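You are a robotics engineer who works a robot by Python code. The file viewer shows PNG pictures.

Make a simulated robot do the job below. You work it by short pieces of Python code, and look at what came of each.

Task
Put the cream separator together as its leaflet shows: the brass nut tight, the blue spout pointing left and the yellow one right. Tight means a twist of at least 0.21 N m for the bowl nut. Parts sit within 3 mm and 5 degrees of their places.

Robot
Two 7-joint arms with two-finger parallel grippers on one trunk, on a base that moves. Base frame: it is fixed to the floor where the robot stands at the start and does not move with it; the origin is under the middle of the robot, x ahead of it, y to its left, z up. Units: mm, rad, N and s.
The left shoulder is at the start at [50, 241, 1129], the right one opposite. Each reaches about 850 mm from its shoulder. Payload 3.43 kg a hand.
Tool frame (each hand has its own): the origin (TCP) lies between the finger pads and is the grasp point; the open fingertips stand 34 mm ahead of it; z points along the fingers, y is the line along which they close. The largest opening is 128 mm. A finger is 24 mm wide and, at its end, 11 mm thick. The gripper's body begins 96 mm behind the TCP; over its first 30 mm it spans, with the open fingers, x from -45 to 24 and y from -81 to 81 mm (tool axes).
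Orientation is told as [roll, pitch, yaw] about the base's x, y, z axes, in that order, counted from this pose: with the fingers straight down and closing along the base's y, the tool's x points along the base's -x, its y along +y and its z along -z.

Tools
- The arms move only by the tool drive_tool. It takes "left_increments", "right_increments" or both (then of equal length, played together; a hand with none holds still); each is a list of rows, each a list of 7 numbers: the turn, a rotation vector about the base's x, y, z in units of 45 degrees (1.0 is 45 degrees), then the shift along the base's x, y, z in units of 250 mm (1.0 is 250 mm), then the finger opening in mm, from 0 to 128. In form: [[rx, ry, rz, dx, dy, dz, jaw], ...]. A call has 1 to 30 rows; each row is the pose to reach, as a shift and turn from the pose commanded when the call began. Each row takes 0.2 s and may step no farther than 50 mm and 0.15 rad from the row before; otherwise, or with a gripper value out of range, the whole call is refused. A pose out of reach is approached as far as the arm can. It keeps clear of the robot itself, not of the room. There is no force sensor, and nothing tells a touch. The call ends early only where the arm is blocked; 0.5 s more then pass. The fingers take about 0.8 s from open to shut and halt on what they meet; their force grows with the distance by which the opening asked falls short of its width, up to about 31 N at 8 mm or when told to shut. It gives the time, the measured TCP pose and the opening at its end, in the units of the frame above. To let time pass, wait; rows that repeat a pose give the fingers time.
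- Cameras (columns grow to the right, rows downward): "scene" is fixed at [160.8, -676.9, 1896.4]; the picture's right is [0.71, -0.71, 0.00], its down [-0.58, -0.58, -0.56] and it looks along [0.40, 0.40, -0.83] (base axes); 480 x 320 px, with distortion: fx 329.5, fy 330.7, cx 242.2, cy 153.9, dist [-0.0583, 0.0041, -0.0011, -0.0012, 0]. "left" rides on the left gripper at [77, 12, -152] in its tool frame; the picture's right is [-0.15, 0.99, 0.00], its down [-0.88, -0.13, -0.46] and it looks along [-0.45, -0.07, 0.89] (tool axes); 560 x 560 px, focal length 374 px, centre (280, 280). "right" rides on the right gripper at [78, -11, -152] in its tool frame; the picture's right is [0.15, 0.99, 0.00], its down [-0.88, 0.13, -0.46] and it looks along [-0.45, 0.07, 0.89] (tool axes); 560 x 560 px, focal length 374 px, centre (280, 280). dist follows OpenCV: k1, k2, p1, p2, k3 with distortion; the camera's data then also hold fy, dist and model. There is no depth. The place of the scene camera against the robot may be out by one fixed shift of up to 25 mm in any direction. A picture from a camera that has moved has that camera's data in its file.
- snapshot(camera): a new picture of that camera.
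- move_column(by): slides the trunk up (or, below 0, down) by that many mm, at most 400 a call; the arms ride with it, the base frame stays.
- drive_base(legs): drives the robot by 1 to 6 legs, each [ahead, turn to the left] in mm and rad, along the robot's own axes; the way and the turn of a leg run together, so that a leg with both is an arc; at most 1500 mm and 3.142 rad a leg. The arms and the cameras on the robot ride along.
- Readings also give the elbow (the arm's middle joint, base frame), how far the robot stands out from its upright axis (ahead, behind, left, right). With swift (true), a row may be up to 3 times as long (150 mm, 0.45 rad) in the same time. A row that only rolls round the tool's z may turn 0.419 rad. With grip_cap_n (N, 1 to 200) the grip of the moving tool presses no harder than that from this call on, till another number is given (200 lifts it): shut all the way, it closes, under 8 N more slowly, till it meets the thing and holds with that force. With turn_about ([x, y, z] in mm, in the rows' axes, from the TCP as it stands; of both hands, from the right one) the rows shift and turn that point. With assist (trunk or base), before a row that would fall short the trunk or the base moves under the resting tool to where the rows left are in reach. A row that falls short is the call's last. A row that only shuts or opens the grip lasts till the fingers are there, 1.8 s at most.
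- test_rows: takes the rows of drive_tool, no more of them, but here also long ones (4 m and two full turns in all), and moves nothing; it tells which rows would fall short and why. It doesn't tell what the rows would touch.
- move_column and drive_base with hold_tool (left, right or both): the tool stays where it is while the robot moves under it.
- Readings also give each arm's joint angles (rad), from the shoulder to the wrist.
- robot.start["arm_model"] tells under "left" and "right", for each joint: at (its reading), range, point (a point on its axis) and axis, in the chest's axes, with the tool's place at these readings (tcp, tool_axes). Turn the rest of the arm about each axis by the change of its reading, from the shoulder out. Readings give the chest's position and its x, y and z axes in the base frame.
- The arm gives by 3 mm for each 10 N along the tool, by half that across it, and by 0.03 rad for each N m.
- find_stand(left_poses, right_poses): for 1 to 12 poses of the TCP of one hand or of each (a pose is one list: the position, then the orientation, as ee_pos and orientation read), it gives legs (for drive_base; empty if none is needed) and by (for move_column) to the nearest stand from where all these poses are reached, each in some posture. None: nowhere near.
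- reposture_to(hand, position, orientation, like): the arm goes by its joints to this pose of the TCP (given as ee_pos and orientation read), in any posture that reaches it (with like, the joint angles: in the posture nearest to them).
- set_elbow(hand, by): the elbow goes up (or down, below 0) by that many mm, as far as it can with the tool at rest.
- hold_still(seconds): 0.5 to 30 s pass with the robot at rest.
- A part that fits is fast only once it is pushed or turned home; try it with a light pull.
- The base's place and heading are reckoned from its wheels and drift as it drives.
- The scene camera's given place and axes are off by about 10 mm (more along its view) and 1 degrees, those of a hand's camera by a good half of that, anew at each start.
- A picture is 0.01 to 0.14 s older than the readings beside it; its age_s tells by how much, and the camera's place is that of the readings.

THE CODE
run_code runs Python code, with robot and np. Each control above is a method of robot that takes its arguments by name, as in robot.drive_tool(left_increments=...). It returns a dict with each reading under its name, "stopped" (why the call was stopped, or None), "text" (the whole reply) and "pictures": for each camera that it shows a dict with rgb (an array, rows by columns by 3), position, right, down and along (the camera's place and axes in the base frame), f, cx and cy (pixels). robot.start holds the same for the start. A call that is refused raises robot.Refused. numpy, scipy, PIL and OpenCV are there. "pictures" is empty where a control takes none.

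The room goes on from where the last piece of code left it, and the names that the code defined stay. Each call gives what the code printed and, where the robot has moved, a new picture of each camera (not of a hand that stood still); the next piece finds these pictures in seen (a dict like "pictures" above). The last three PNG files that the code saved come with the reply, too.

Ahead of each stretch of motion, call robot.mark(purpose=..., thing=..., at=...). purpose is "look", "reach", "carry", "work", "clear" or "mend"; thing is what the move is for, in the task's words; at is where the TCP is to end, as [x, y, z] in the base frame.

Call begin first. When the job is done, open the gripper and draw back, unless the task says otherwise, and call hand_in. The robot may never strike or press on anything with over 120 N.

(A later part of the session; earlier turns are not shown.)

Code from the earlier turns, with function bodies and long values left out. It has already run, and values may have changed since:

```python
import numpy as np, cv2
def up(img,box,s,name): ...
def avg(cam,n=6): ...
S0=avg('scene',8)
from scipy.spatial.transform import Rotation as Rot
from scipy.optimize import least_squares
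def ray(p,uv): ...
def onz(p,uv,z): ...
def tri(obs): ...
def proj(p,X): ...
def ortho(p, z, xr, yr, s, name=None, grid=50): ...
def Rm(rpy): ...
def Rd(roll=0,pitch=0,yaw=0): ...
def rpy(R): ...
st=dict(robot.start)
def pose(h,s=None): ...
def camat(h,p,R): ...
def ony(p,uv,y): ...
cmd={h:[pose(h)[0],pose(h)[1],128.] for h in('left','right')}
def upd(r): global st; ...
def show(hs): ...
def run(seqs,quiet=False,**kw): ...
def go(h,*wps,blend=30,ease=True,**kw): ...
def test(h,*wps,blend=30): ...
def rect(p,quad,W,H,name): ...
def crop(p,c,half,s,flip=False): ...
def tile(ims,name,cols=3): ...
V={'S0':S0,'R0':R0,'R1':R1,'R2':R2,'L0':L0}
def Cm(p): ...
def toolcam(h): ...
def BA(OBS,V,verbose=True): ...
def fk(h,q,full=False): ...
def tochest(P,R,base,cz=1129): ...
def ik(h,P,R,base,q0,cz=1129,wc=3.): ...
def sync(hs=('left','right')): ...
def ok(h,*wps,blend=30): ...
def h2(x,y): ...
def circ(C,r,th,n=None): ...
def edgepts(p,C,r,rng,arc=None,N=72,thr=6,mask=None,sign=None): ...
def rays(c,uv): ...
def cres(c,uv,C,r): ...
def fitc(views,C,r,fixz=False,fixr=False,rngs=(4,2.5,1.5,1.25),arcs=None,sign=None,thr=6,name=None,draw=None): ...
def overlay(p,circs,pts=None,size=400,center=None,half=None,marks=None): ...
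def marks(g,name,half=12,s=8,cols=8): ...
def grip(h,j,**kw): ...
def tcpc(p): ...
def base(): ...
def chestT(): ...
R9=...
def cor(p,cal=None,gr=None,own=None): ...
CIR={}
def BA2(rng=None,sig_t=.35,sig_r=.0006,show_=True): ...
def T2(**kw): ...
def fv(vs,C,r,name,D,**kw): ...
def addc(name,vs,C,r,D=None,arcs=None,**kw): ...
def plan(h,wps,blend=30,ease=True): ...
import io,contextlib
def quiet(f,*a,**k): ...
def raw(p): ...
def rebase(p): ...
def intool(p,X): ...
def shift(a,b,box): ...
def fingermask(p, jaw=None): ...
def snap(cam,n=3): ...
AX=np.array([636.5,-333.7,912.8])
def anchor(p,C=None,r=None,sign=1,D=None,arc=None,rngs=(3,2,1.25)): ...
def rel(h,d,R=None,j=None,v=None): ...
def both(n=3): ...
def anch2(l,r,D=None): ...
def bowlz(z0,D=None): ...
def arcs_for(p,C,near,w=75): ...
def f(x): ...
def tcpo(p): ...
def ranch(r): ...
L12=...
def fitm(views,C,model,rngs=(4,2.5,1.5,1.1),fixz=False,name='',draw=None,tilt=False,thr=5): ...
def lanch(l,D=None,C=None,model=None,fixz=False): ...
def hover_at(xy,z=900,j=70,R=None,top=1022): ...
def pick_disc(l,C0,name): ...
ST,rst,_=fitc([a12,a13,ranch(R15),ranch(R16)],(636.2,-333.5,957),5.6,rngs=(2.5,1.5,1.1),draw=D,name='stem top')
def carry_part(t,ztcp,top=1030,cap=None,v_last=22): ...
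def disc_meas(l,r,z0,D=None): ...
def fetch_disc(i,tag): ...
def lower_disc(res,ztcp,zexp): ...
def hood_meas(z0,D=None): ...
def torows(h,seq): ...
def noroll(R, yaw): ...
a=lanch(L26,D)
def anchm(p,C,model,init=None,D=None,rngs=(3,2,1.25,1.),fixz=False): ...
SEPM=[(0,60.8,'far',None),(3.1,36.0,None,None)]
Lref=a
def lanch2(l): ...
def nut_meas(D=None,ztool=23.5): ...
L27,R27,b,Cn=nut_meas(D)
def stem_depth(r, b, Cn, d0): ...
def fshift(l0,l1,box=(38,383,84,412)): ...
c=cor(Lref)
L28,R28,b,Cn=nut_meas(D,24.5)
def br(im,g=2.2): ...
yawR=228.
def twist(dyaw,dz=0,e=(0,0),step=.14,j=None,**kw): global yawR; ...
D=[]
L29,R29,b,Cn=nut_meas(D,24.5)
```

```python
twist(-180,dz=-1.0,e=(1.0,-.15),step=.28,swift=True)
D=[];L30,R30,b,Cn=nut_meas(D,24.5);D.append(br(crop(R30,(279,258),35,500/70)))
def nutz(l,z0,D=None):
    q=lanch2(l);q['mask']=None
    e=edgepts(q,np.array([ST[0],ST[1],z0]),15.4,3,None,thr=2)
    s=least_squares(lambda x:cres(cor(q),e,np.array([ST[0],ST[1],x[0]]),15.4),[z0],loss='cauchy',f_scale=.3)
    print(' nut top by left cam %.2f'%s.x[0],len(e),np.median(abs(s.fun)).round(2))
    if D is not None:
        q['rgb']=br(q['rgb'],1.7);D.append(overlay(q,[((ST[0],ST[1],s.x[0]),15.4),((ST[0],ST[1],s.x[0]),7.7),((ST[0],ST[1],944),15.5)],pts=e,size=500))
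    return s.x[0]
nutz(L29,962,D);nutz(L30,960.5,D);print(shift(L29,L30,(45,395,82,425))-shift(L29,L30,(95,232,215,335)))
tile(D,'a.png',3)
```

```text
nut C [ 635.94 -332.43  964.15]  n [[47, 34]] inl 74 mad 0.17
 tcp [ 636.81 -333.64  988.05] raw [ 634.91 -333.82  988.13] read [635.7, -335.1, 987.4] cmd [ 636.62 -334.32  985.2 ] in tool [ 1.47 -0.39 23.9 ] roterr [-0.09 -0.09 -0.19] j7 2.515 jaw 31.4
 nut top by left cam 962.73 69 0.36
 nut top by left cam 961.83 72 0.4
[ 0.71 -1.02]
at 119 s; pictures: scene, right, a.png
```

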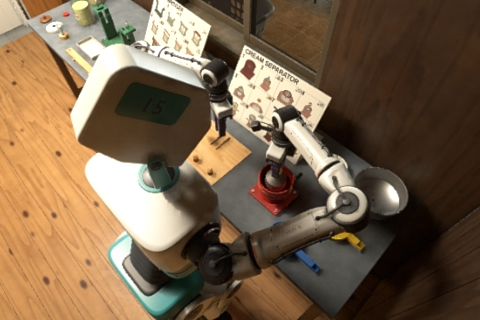

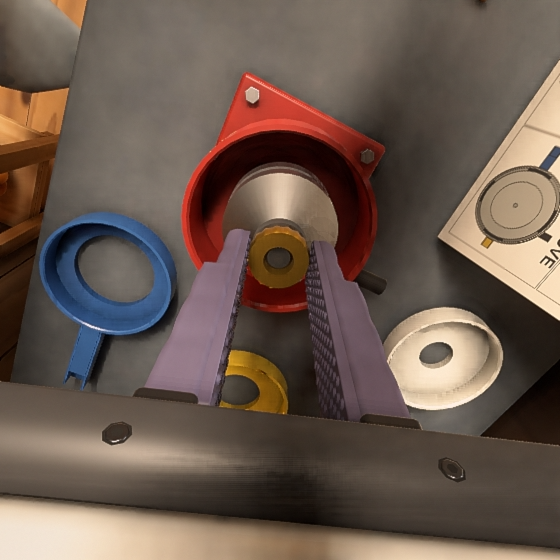

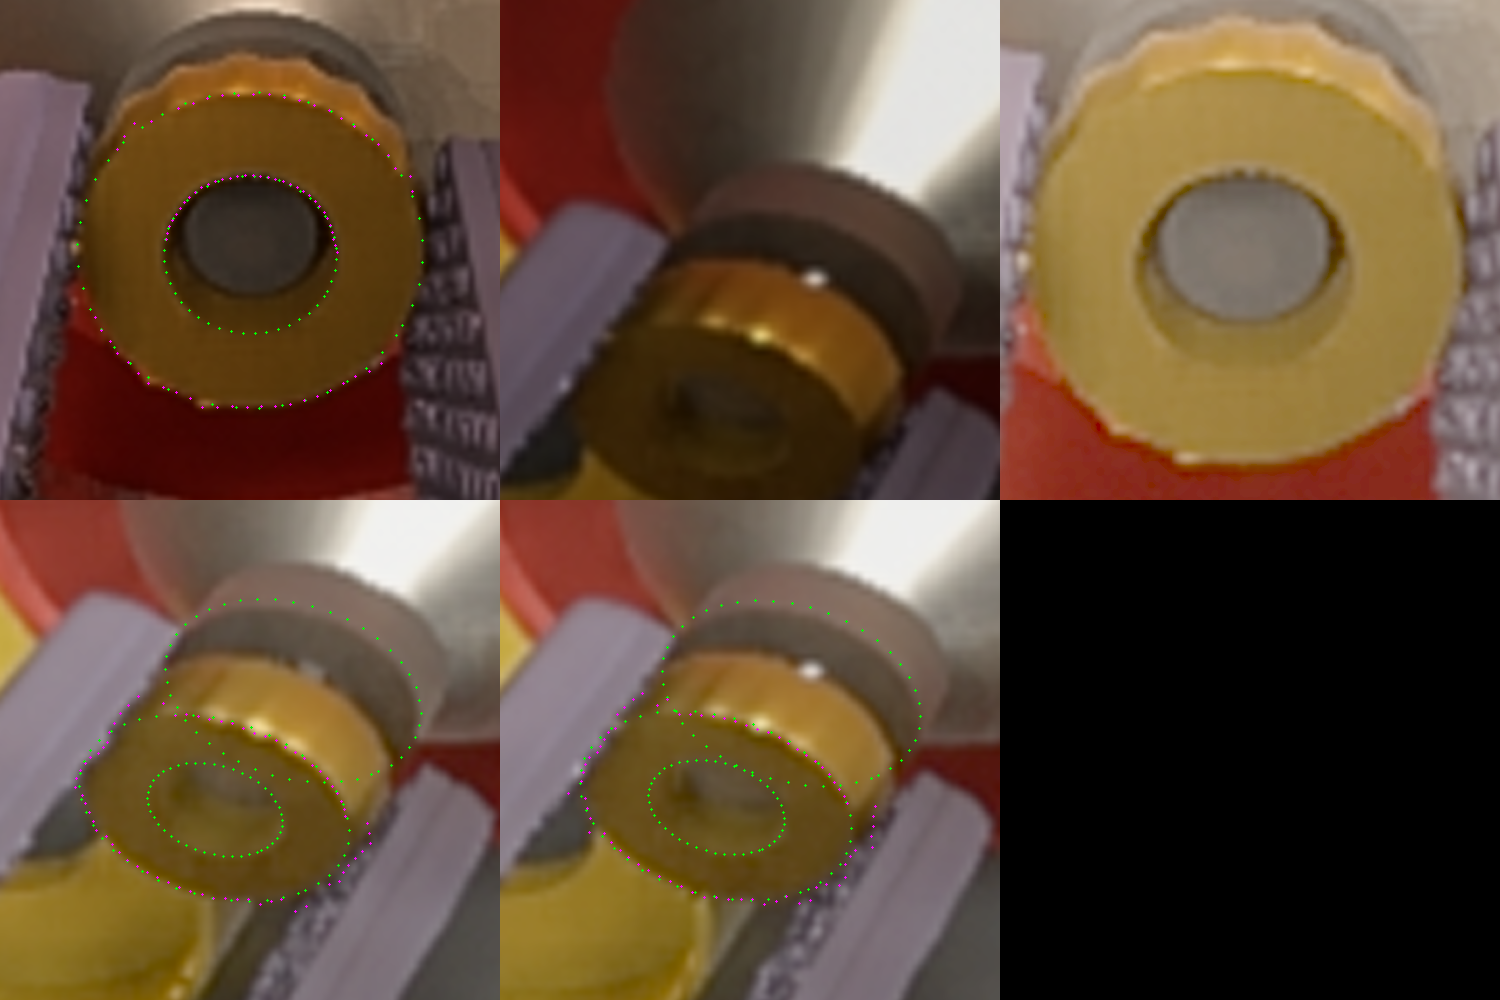

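```python
def regrip(z,back=315,cap=None):
    p0,R0,_=cmd['right'];p=np.array([636.4,-333.35,z])
    run({'right':[(np.array([p0[0],p0[1],z]),R0,44)]},quiet=True)
    run({'right':[(p,R0,44)]},quiet=True) if False else None
    d=p-cmd['right'][0];a=np.radians(back);n=int(np.ceil(a/.4))+1;w=np.ones(n);w[0]=w[-1]=.5;s=np.cumsum(w)/w.sum();p0=cmd['right'][0].copy()
    r=run({'right':[(p0+d*min(1,3*u),Rot.from_euler('z',a*u).as_matrix()@R0,44) for u in s]},quiet=True,swift=True)
    global yawR;yawR+=back
    if 'short' in r['text']: print(r['text'])
    grip('right',0,quiet=True,**({'grip_cap_n':cap} if cap else {}));print('regripped jaw',st['right_gripper_width'],'j7',st['right_joint angles'][6],'yaw',yawR)
regrip(988.3,back=308,cap=22)
L31,R31,b,Cn=nut_meas(None,24.5)
twist(-320,dz=-1.8,step=.3,swift=True)
D=[];L32,R32,b,Cn=nut_meas(D,24.5);D.append(br(crop(R32,(279,258),35,500/70)));nutz(L32,960,D);tile(D,'a.png',2)
```

```text
regripped jaw 31.9 j7 -2.787 yaw 236.0
 nut C [ 636.42 -333.46  960.59]  n [[48, 34]] inl 79 mad 0.11
 tcp [ 636.93 -333.26  986.19] raw [ 636.74 -332.79  987.7 ] read [634.8, -334.3, 989.5] cmd [ 636.4  -333.35  988.3 ] in tool [-0.4  -0.21 25.61] roterr [-0.08  0.19  0.07] j7 -2.787 jaw 31.9
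 nut C [ 636.62 -332.72  961.96]  n [[49, 34]] inl 70 mad 0.22
 tcp [ 637.15 -332.77  986.57] raw [ 635.79 -334.    986.09] read [635.4, -333.1, 986.9] cmd [ 636.4  -333.35  986.5 ] in tool [ 0.07 -0.32 24.61] roterr [-0.15  0.39 -0.34] j7 2.717 jaw 31.9
 nut top by left cam 960.20 62 0.44
at 129 s; pictures: scene, right, a.png
```

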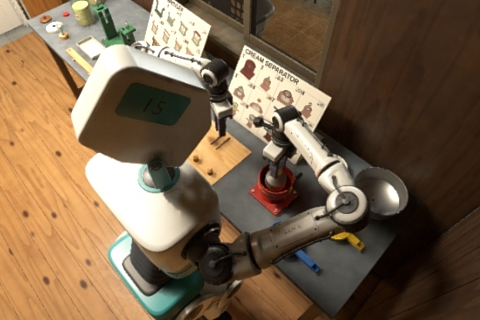

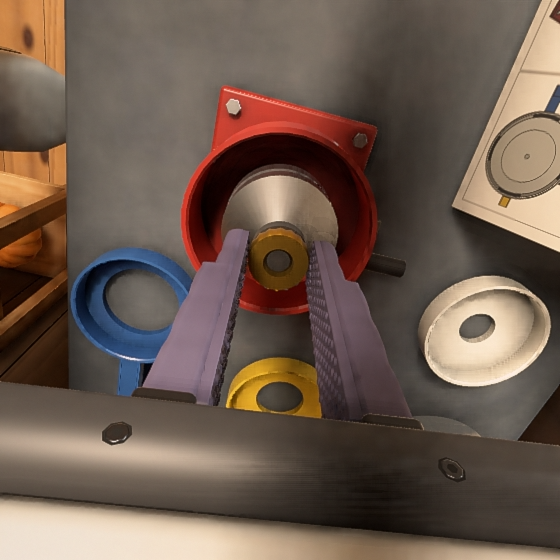

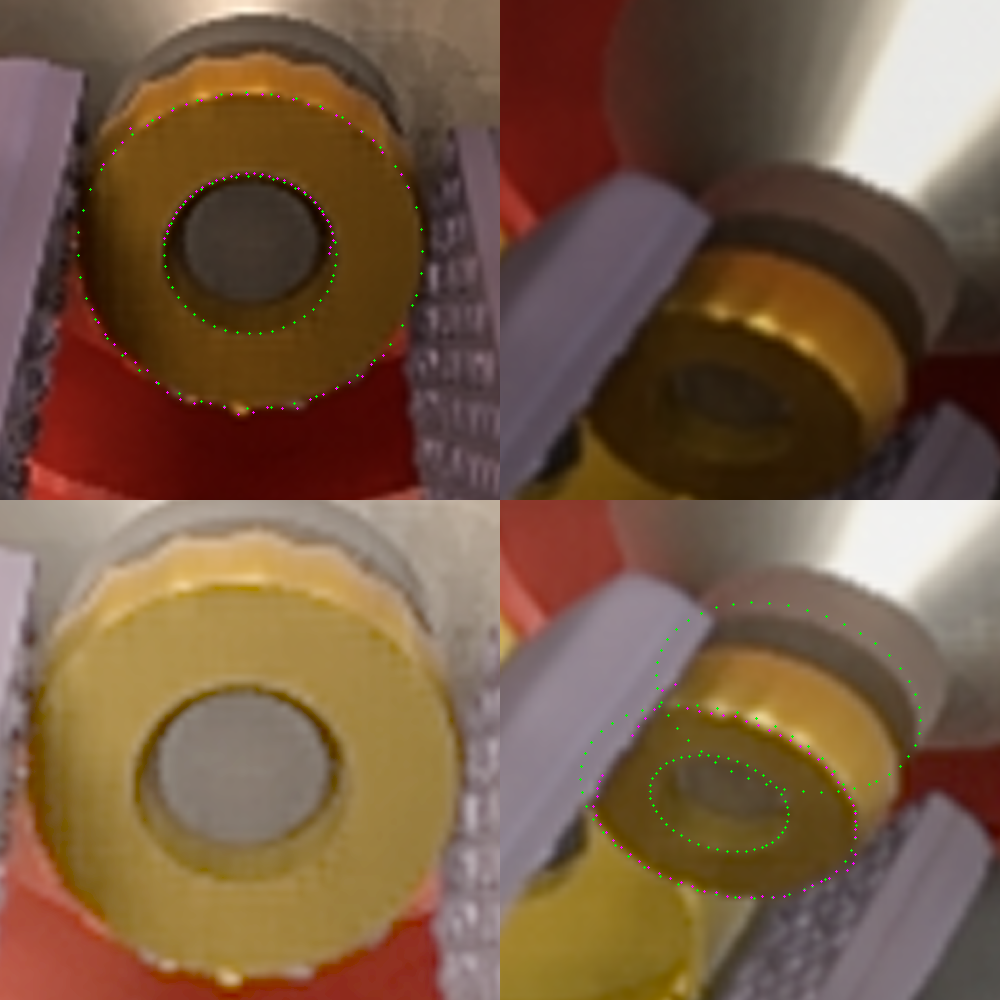

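```python
regrip(986.6,back=320)
twist(-320,dz=-1.7,step=.3,swift=True)
D=[];L33,R33,b,Cn=nut_meas(D,24.5);D.append(br(crop(R33,(279,258),35,500/70)));nutz(L33,958.5,D);tile(D,'a.png',2)
```

```text
regripped jaw 31.4 j7 -2.775 yaw 236.0
 nut C [ 636.4  -332.94  959.39]  n [[48, 34]] inl 69 mad 0.23
 tcp [ 636.88 -333.01  984.6 ] raw [ 635.97 -334.23  984.82] read [636.7, -334.0, 985.2] cmd [ 636.4  -333.35  984.9 ] in tool [ 0.08 -0.38 25.21] roterr [ 0.21  0.19 -0.22] j7 2.719 jaw 31.4
 nut top by left cam 958.31 62 0.4
at 140 s; pictures: scene, a.png
```

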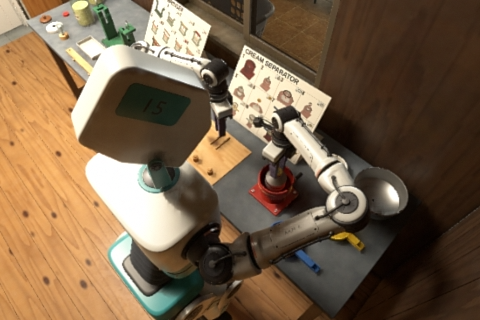

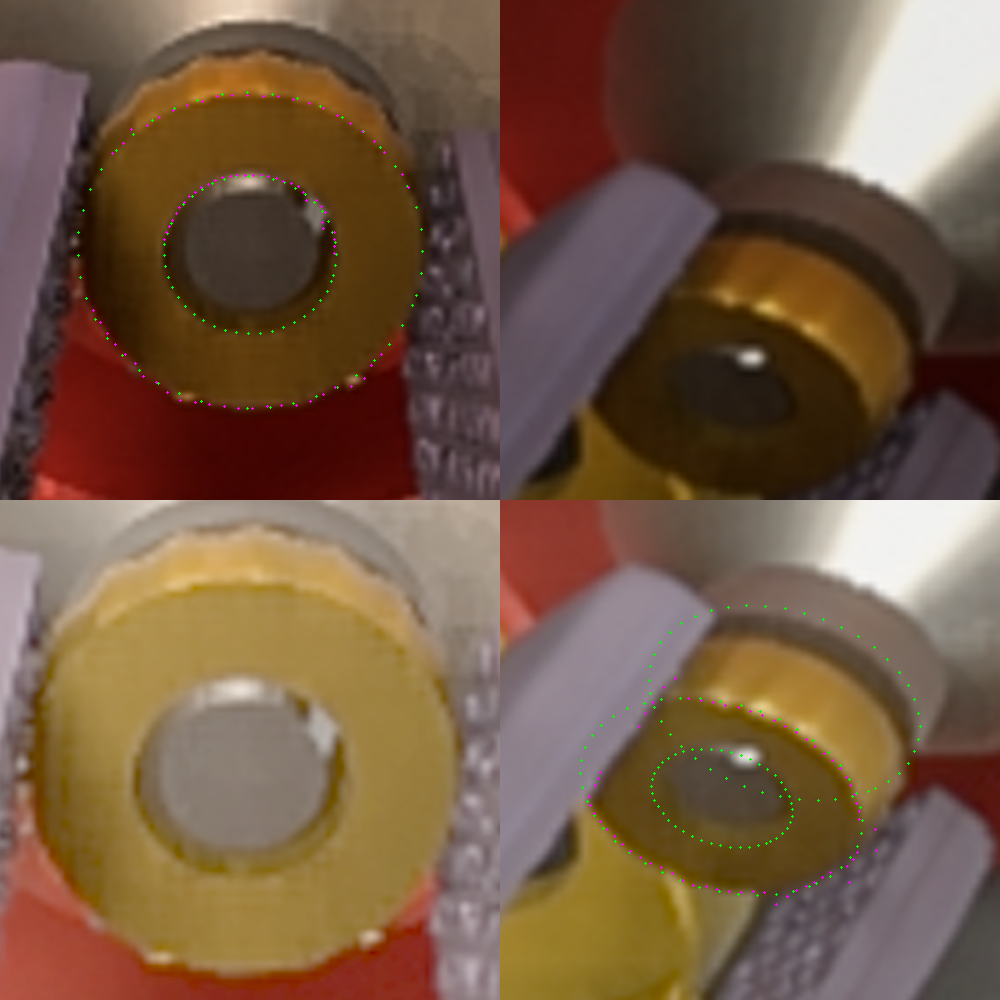

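```python
def lag(): return float(np.degrees(Rot.from_matrix(pose('right')[1]@cmd['right'][1].T).as_rotvec())[2])
regrip(985.2,back=320)
print('lag',lag())
twist(-320,dz=-1.6,step=.26,swift=True)
D=[];L34,R34,b,Cn=nut_meas(D,24.5);D.append(br(crop(R34,(279,258),35,500/70)));nutz(L34,956.8,D);tile(D,'a.png',2)
```

```text
regripped jaw 32.1 j7 -2.784 yaw 236.0
lag 0.012190946797931214
 nut C [ 636.48 -332.37  958.8 ]  n [[51, 34]] inl 75 mad 0.25
 tcp [ 637.18 -333.46  983.39] raw [ 634.87 -334.38  983.64] read [636.3, -333.3, 983.8] cmd [ 636.4  -333.35  983.6 ] in tool [ 1.23 -0.38 24.6 ] roterr [-0.25  0.2  -0.05] j7 2.724 jaw 32.5
 nut top by left cam 957.09 63 0.52
at 150 s; pictures: scene, a.png
```

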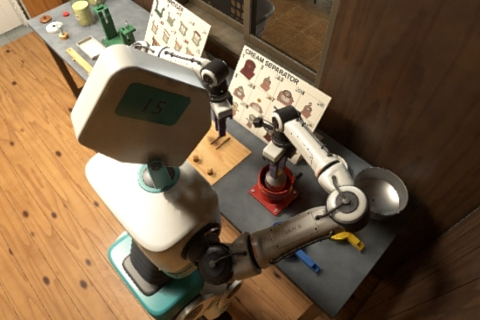

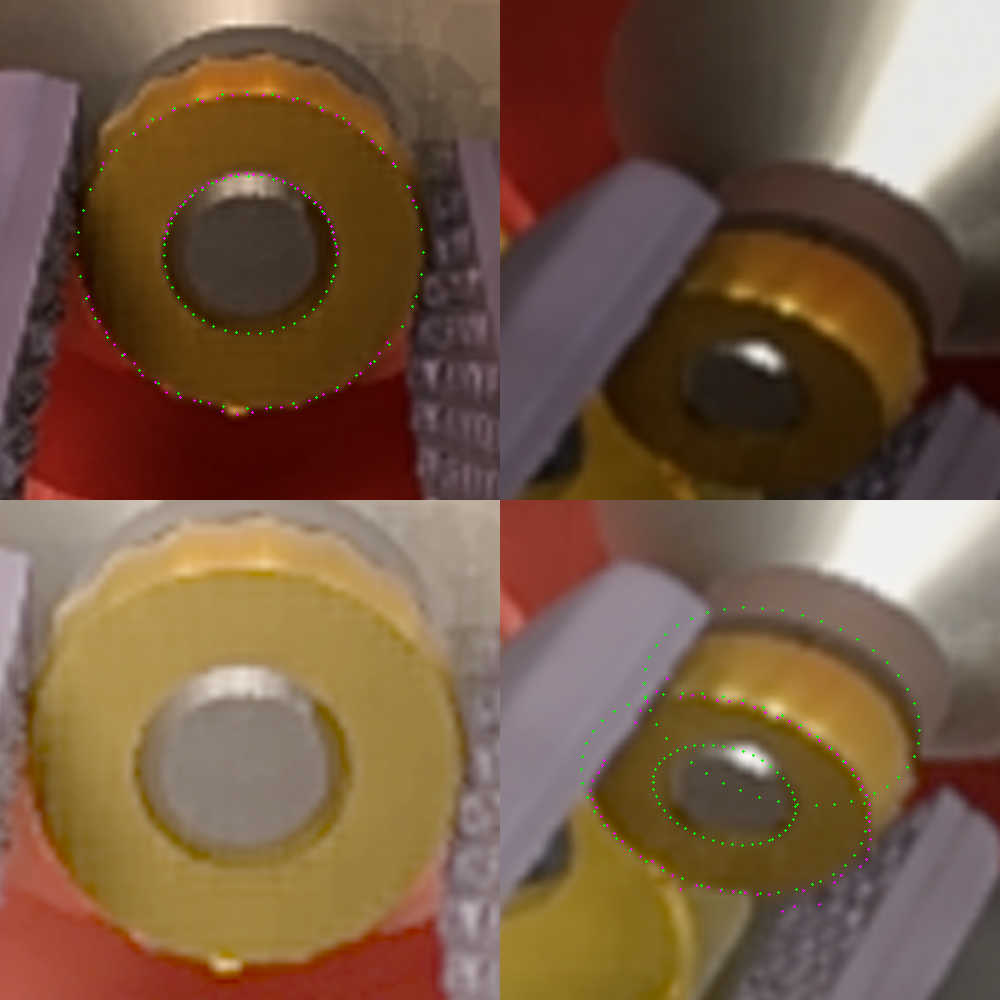

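```python
def lagc(p): return float(np.degrees(Rot.from_matrix(tcpo(raw(p))[1]@cmd['right'][1].T).as_rotvec())[2])
print('lag',lag(),lagc(R34))
grip('right',0,grip_cap_n=200)
L35,R35=both();print('lag',lag(),lagc(R35))
twist(-9,step=.06)
L36,R36=both();print('lag',lag(),lagc(R36),st['right_gripper_width'],st['right_joint angles'])
tile([br(crop(p,(279,258),38,6.5),1.6) for p in(R34,R35,R36)]+[br(crop(p,(66,392),24,494/48),1.6)[:494,:494] for p in(L34,L35,L36)],'a.png',3)
```

```text
lag -0.053366770838785944 -0.030224876178021207
t 150.3 rows 1
right at [ 636.3 -333.5  983.8] [ -0.29   0.06 -84.17] jaw 32.0 | err [-0.1  -0.15  0.2 ] [ 0.03  0.29 -0.17] q [2.014, 0.522, -1.817, 1.834, 1.943, -1.463, 2.724]
lag -0.16735650235217864 -0.23477435271533476
lag 0.23813294847522215 0.4061914613311291 31.3 [2.025, 0.522, -1.827, 1.84, 1.944, -1.454, 2.875]
at 151 s; pictures: scene, right, a.png
```

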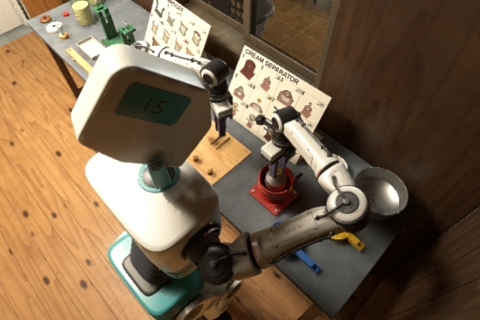

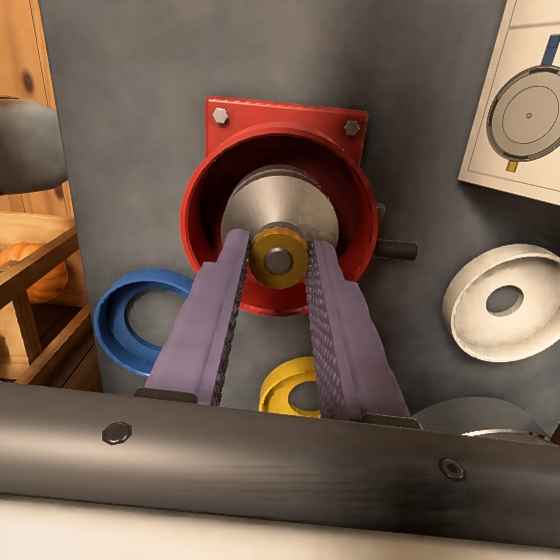

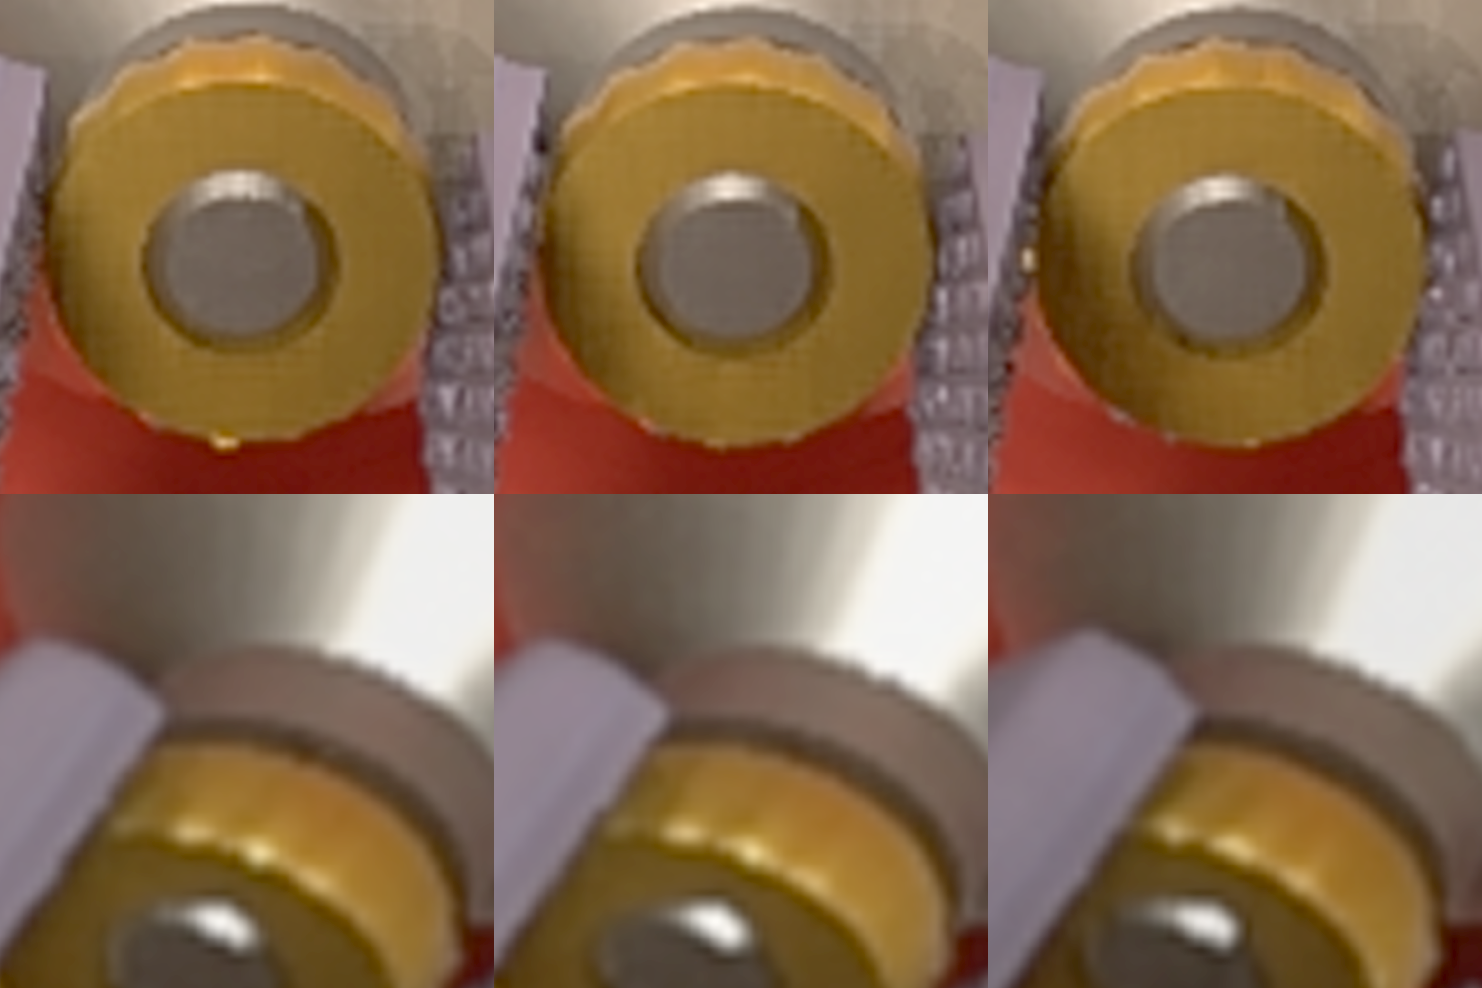

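```python
def yaw_between(p0,p1):
    # true turn of the hand between two right pictures, from the fixed scene
    q0=raw(p0);q1=raw(p1);c0=cor(q0);c1=cor(q1)
    g=lambda p:cv2.cvtColor(p['rgb'],cv2.COLOR_RGB2GRAY)
    m=((p0['mask']==0)&(p1['mask']==0)).astype(np.uint8);m=cv2.erode(m,np.ones((15,15),np.uint8));cv2.circle(m,(279,225),118,0,-1);m[:,:95]=0
    pts=cv2.goodFeaturesToTrack(g(p0),150,.02,7,mask=m)[:,0]
    X=np.array([onz(c0,u,808) for u in pts]);guess=proj(c1,X).astype(np.float32)
    nx,ok_,_=cv2.calcOpticalFlowPyrLK(g(p0),g(p1),pts,guess.copy(),winSize=(15,15),maxLevel=1,flags=cv2.OPTFLOW_USE_INITIAL_FLOW)
    k=ok_[:,0]==1;X=X[k];nx=nx[k];P,R=tcpo(q1)
    def f(x):
        Rt=Rot.from_rotvec(x[3:]).as_matrix();c=dict(c1);c['position']=P+x[:3]+Rt@(c1['position']-P)
        for n in('right','down','along'): c[n]=Rt@c1[n]
        return np.r_[(proj(c,X)-nx).ravel(),x[:3]*.2,x[3:]*40]
    s=least_squares(f,np.zeros(6),loss='cauchy',f_scale=.3,x_scale=[1,1,1,.003,.003,.003])
    Rt=Rot.from_rotvec(s.x[3:]).as_matrix()@R
    return np.degrees(Rot.from_matrix(Rt@tcpo(q0)[1].T).as_rotvec()),len(X),np.median(abs(s.fun))
grip('right',44,quiet=True)
L37,R37=both();print('lag',lag(),lagc(R37),st['right_joint angles'])
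d=yaw_between(R36,R37);print(d,'torque',-np.radians(d[0][2])/.03)
print(yaw_between(R34,R35))
tile([br(crop(p,(279,258),38,6.5),1.6) for p in(R36,R37)]+[br(crop(p,(66,392),24,494/48),1.6)[:494,:494] for p in(L36,L37)],'a.png',2)
```

```text
lag -0.10564169995536928 0.12520909477388345 [2.025, 0.522, -1.827, 1.84, 1.944, -1.454, 2.88]
(array([ 0.02,  0.05, -0.51]), 92, np.float64(0.1745511511280995)) torque 0.2994078528872447
(array([ 0.23, -0.1 , -1.1 ]), 114, np.float64(0.3147830437552983))
at 152 s; pictures: scene, right, a.png
```

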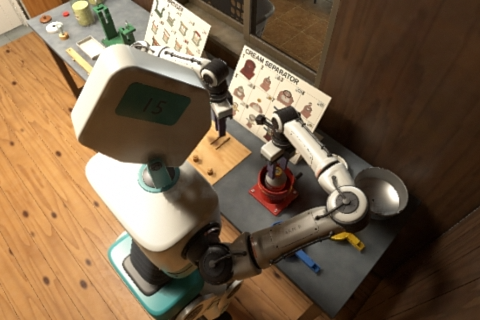

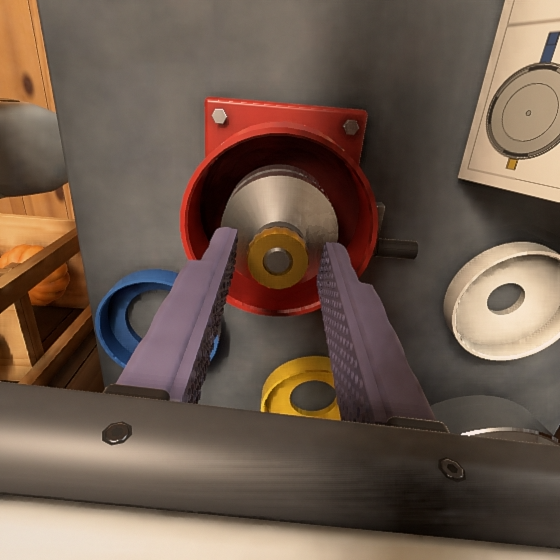

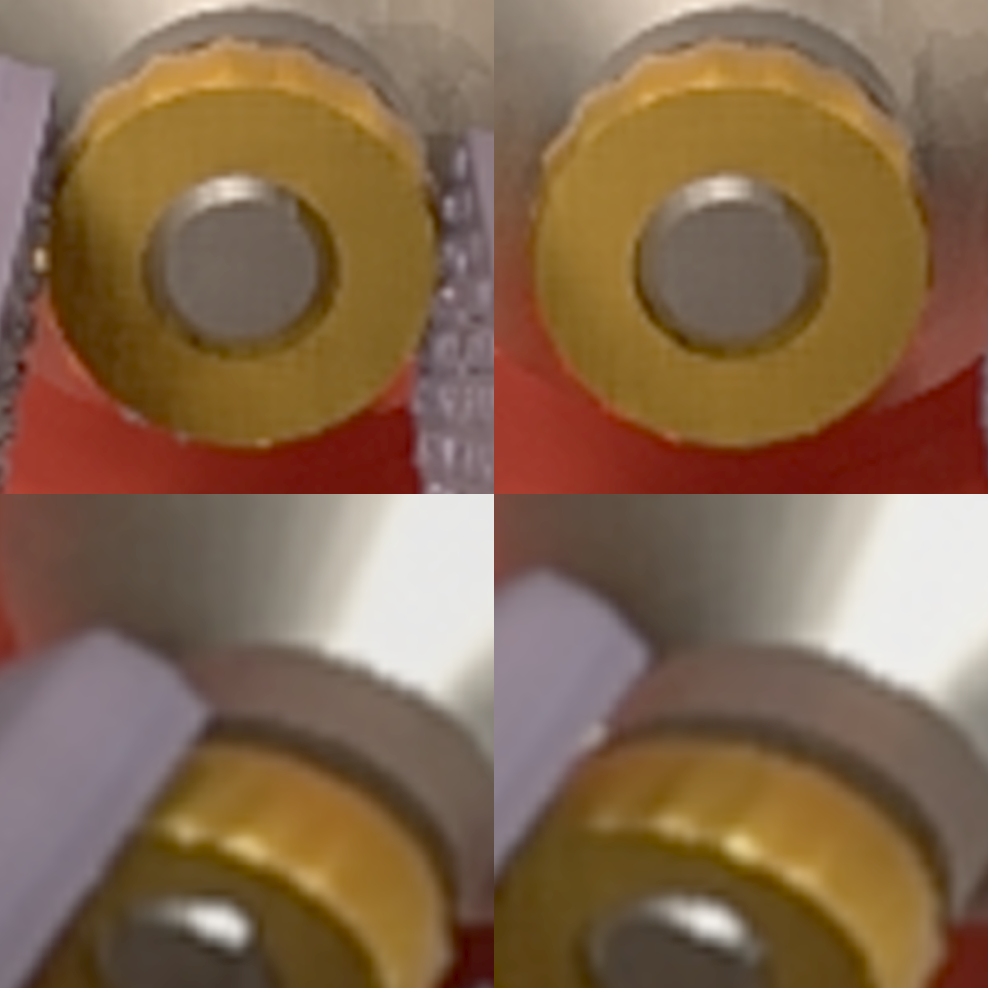

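```python
p0,R0_,_=cmd['right']
a=np.radians(75);s=np.array([.15,.45,.75,.93,1.])
run({'right':[(p0+[0,0,.2],Rot.from_euler('z',a*u).as_matrix()@R0_,44) for u in s]},quiet=True,swift=True);yawR+=75
L38,R38=both();print('free lag',lag(),lagc(R38),st['right_joint angles'][6])
grip('right',0,quiet=True)
L39,R39=both();print('gripped lag',lag(),lagc(R39),st['right_gripper_width'],st['right_joint angles'][6])
twist(-30,step=.1)
L40,R40=both();print('30 lag',lag(),lagc(R40),st['right_gripper_width'],st['right_joint angles'][6])
tile([br(crop(p,(279,258),38,6.5),1.6) for p in(R38,R39,R40)]+[br(crop(p,(66,392),24,494/48),1.6)[:494,:494] for p in(L38,L39,L40)],'a.png',3)
```

```text
free lag -0.1629910174951657 -0.1238847632790559 1.597
gripped lag -0.22014364544788528 -0.15278816506512718 31.8 1.604
30 lag 0.6735996171170407 0.6966703182083169 31.7 2.103
at 157 s; pictures: scene, right, a.png
```

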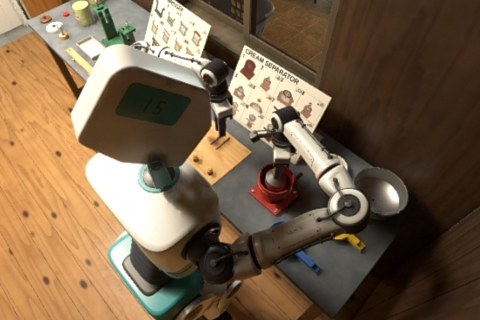

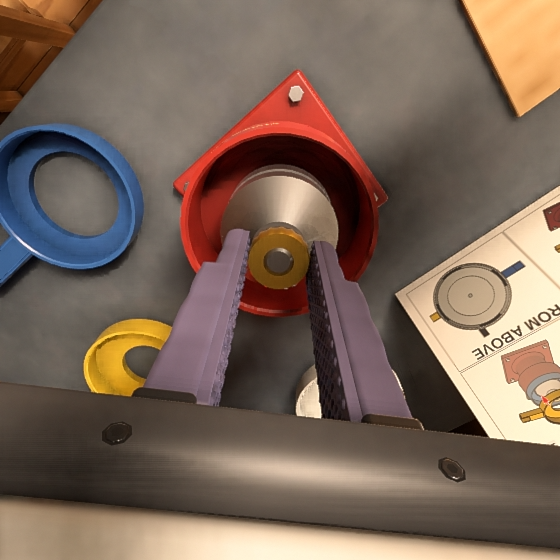

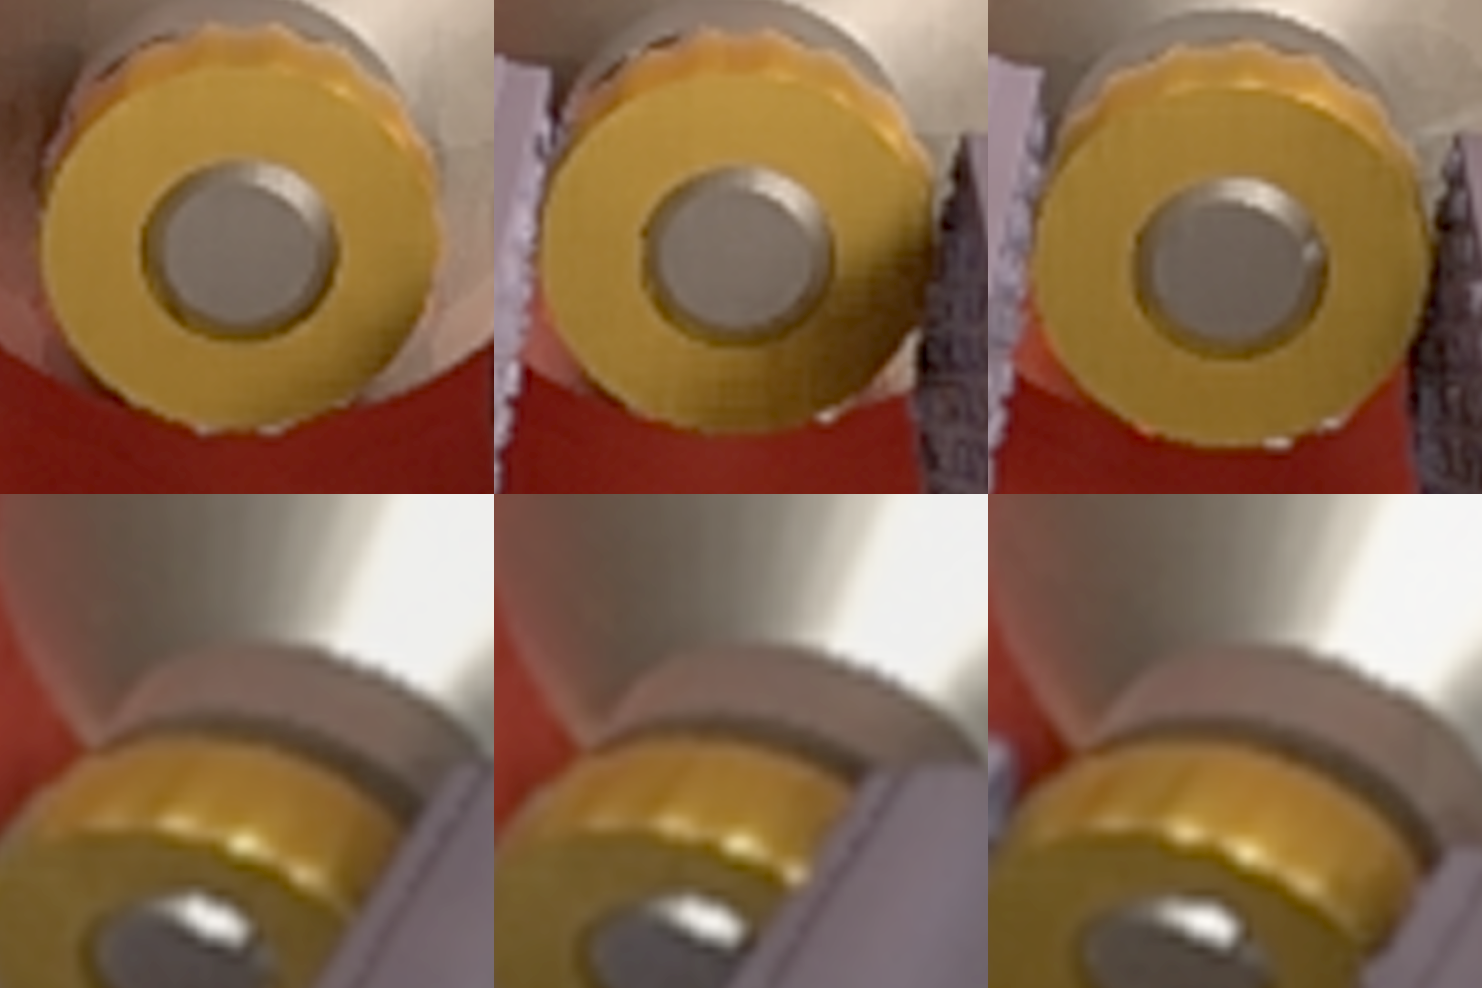

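```python
V.update(R29=R29,R30=R30,R34=R34,R38=R38,R37=R37,L12=L12)
for v in('R29','R30','R34','R38','R37'):
    CIR['red out']['views'][v]=arcs_for(V[v],AX,False,100);CIR['hood2']['views'][v]=None
CIR['red out']['views']['L12']=None
for v in('R29','R30','R38'): CIR['blue hole']['views'][v]=None
for v in('R30','R34','R37','L12'): CIR['white hole']['views'][v]=None
for v in('R38',): CIR['yel hole']['views'][v]=None
for rg in(3.5,2.5,1.5): quiet(BA2,rng=rg,sig_t=1.0,sig_r=.003)
o=io.StringIO()
with contextlib.redirect_stdout(o): BA2(rng=1.25,sig_t=1.0,sig_r=.003)
print('\n'.join(l for l in o.getvalue().split('\n') if l.startswith(('left','right','red','hood2','blue','yel','white','fw'))))
Bc=CIR['blue hole']['C'];Yc=CIR['yel hole']['C'];Wc=CIR['white hole']['C']
D=[]
for C,vs in((Bc,['R9','R30','R38','L5']),(Yc,['R26','R1','L5','L1']),(Wc,['R37','R30','R1','L12'])):
    for v in vs: D.append(overlay(V[v],[(C+[0,0,19],60.8),(C+[0,0,19],57),(C+[0,0,-2],60.8)],size=450))
tile(D,'a.png',4)
```

```text
left [-5.7  -6.12  4.26] [0.42 0.14 0.28] sd [0.4  0.46 1.03] [0.1 0.1 0.1]
right [ 1.43 -1.16  2.88] [ 0.25 -0.33 -0.32] sd [0.32 0.4  1.01] [0.08 0.07 0.09]
fw [-0.31  0.73 -0.16] ['right:0.4', 'left:0.4'] own {'L0': [-0.1, -0.4, -0.2], 'L1': [-1.3, -0.9, -0.9], 'L12': [0.1, 0.9, 0.2], 'L2': [0.1, 1.0, 0.3], 'L26': [0.5, -0.3, -0.1], 'L5': [-0.6, 0.0, 1.0], 'L9': [0.6, 0.6, -0.3], 'R0': [0.2, 0.2, 0.0], 'R1': [0.5, 0.3, -0.3], 'R2': [-0.6, -0.0, -0.7], 'R26': [0.9, -0.9, 0.4], 'R29': [-0.7, -0.3, -0.4], 'R3': [0.0, -0.0, 0.0], 'R30': [-0.1, -0.3, -0.7], 'R34': [0.1, -0.1, 0.7], 'R37': [0.9, 0.1, -0.3], 'R38': [0.3, -0.5, -0.0], 'R4': [-0.0, 0.0, -0.0], 'R8': [-0.0, 0.0, 0.9], 'R9': [-0.7, 0.5, 0.3], 'S0': [-0.0, 0.0, -0.0]}
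blue hole [ 526.7  -480.69  807.18] r 38.74 sdz 1.2 R9:0.1 R1:0.1 L1:0.2 R26:0.2 L5:0.1 R29:0.1 R30:0.2 R38:0.1
yel hole [ 696.52 -570.17  807.07] r 27.69 sdz 1.3 R1:0.1 R2:0.1 L1:0.1 R26:0.1 L5:0.1 R38:0.1
white hole [ 868.39 -418.58  808.84] r 18.03 sdz 1.8 R1:0.2 R2:0.1 L1:0.1 R30:0.1 R34:0.2 R37:0.1
red out [ 635.08 -333.73  913.93] r 60.77 sdz 1.0 R26:0.2 L5:0.2 R9:0.2 L26:0.3 R29:0.1 R30:0.3 R34:0.2 R38:0.1 R37:0.2 L12:0.2
hood2 [ 635.72 -334.08  916.71] r 36.08 sdz 1.0 R26:0.3 L26:0.2 R29:0.3 R30:0.4 R34:0.1 R38:0.2 R37:0.3
at 157 s; pictures: a.png
```

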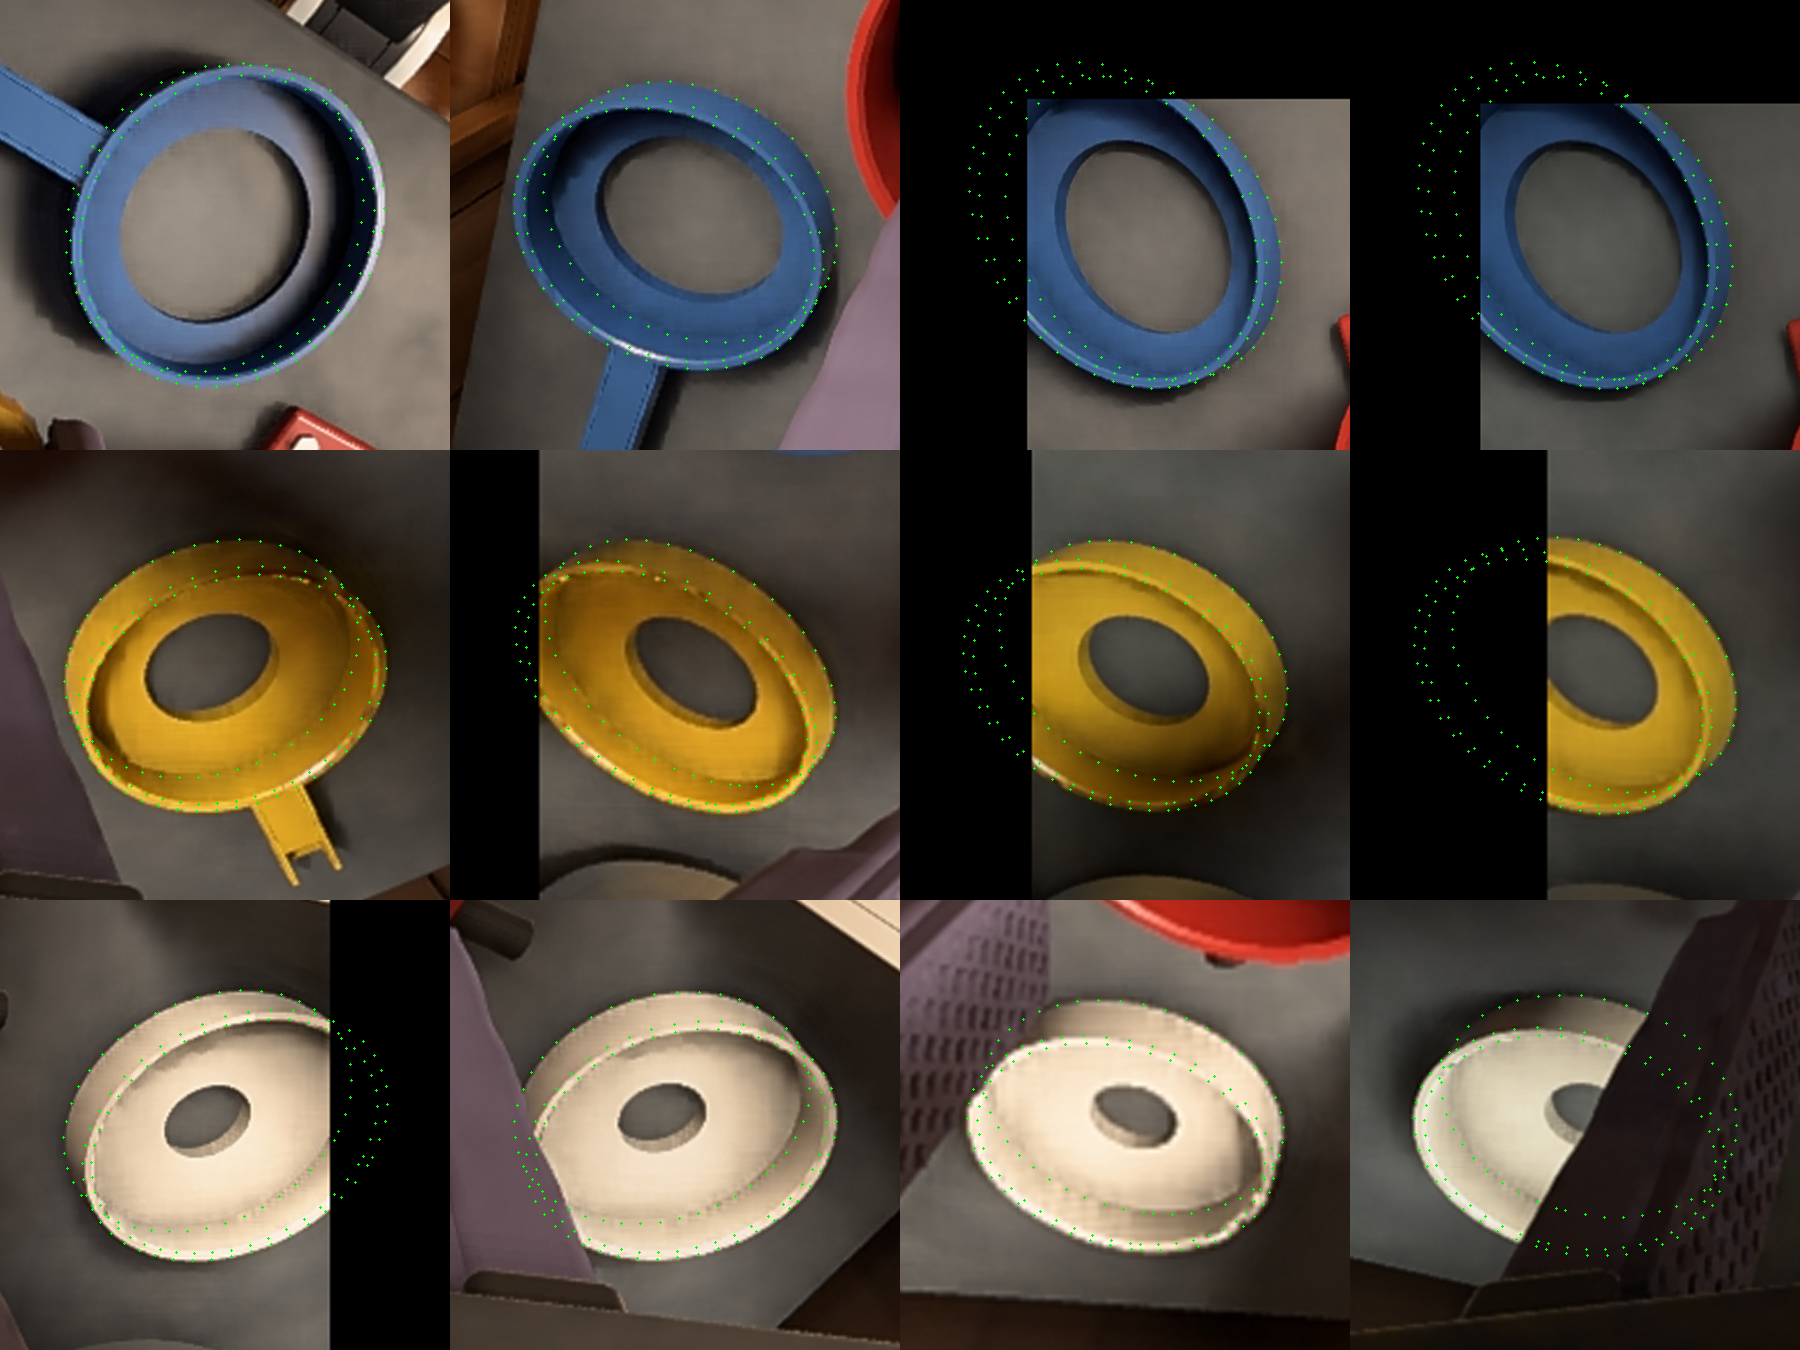

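```python
def fitz(vs,C,z0,r0,near,rng=3,w=70,sign=None):
    x=np.array([z0,r0],float)
    for rg in(rng,2,1.25):
        E=[edgepts(V[v],(C[0],C[1],x[0]),x[1],rg,arcs_for(V[v],C,near,w),mask=V[v].get('mask'),sign=sign) for v in vs]
        s=least_squares(lambda x:np.concatenate([cres(cor(V[v]),e,np.array([C[0],C[1],x[0]]),x[1]) for v,e in zip(vs,E) if len(e)]),x,loss='cauchy',f_scale=.3);x=s.x
    return x.round(1),len(s.fun),np.median(abs(s.fun)).round(2)
for nm,C,vs in(('blue',Bc,['R9','R30','R38','R29','R26']),('yel',Yc,['R26','R1','L5','L1','R9']),('white',Wc,['R37','R34','R30','R1','R2','L12'])):
    print(nm,'top',fitz(vs,C,C[2]+19.5,60.8,False,w=100),'bot',fitz(vs,C,C[2]-2,60.8,True))
a=ortho(cor(R9),820,(440,780),(-740,-400),2.6,grid=0);b_=ortho(cor(raw(R27)),820,(440,780),(-740,-400),2.6,grid=0)
for im in(a,b_):
    for C in(Bc,Yc): cv2.line(im,(0,int((780-C[0])*2.6)),(im.shape[1],int((780-C[0])*2.6)),(0,255,0),1)
tile([a,b_],'a.png',2)
Tc=np.array([877.8,-612.5,0]);D=[]
for v,p in(('S',cor(S0)),):pass
for v in('R2','R9','L5','L1','S0'): D.append(overlay(V[v],[(Tc+[0,0,880],95),(Tc+[0,0,845],95)],size=500))
tile(D,'b.png',3)
```

```text
blue top (array([827.3,  60.4]), 107, np.float64(0.08)) bot (array([805.3,  60.2]), 102, np.float64(0.11))
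yel top (array([826.9,  60.5]), 103, np.float64(0.12)) bot (array([804.5,  60.3]), 126, np.float64(0.08))
white top (array([828.8,  60.4]), 172, np.float64(0.09)) bot (array([806.5,  60.1]), 136, np.float64(0.09))
at 157 s; pictures: a.png, b.png
```

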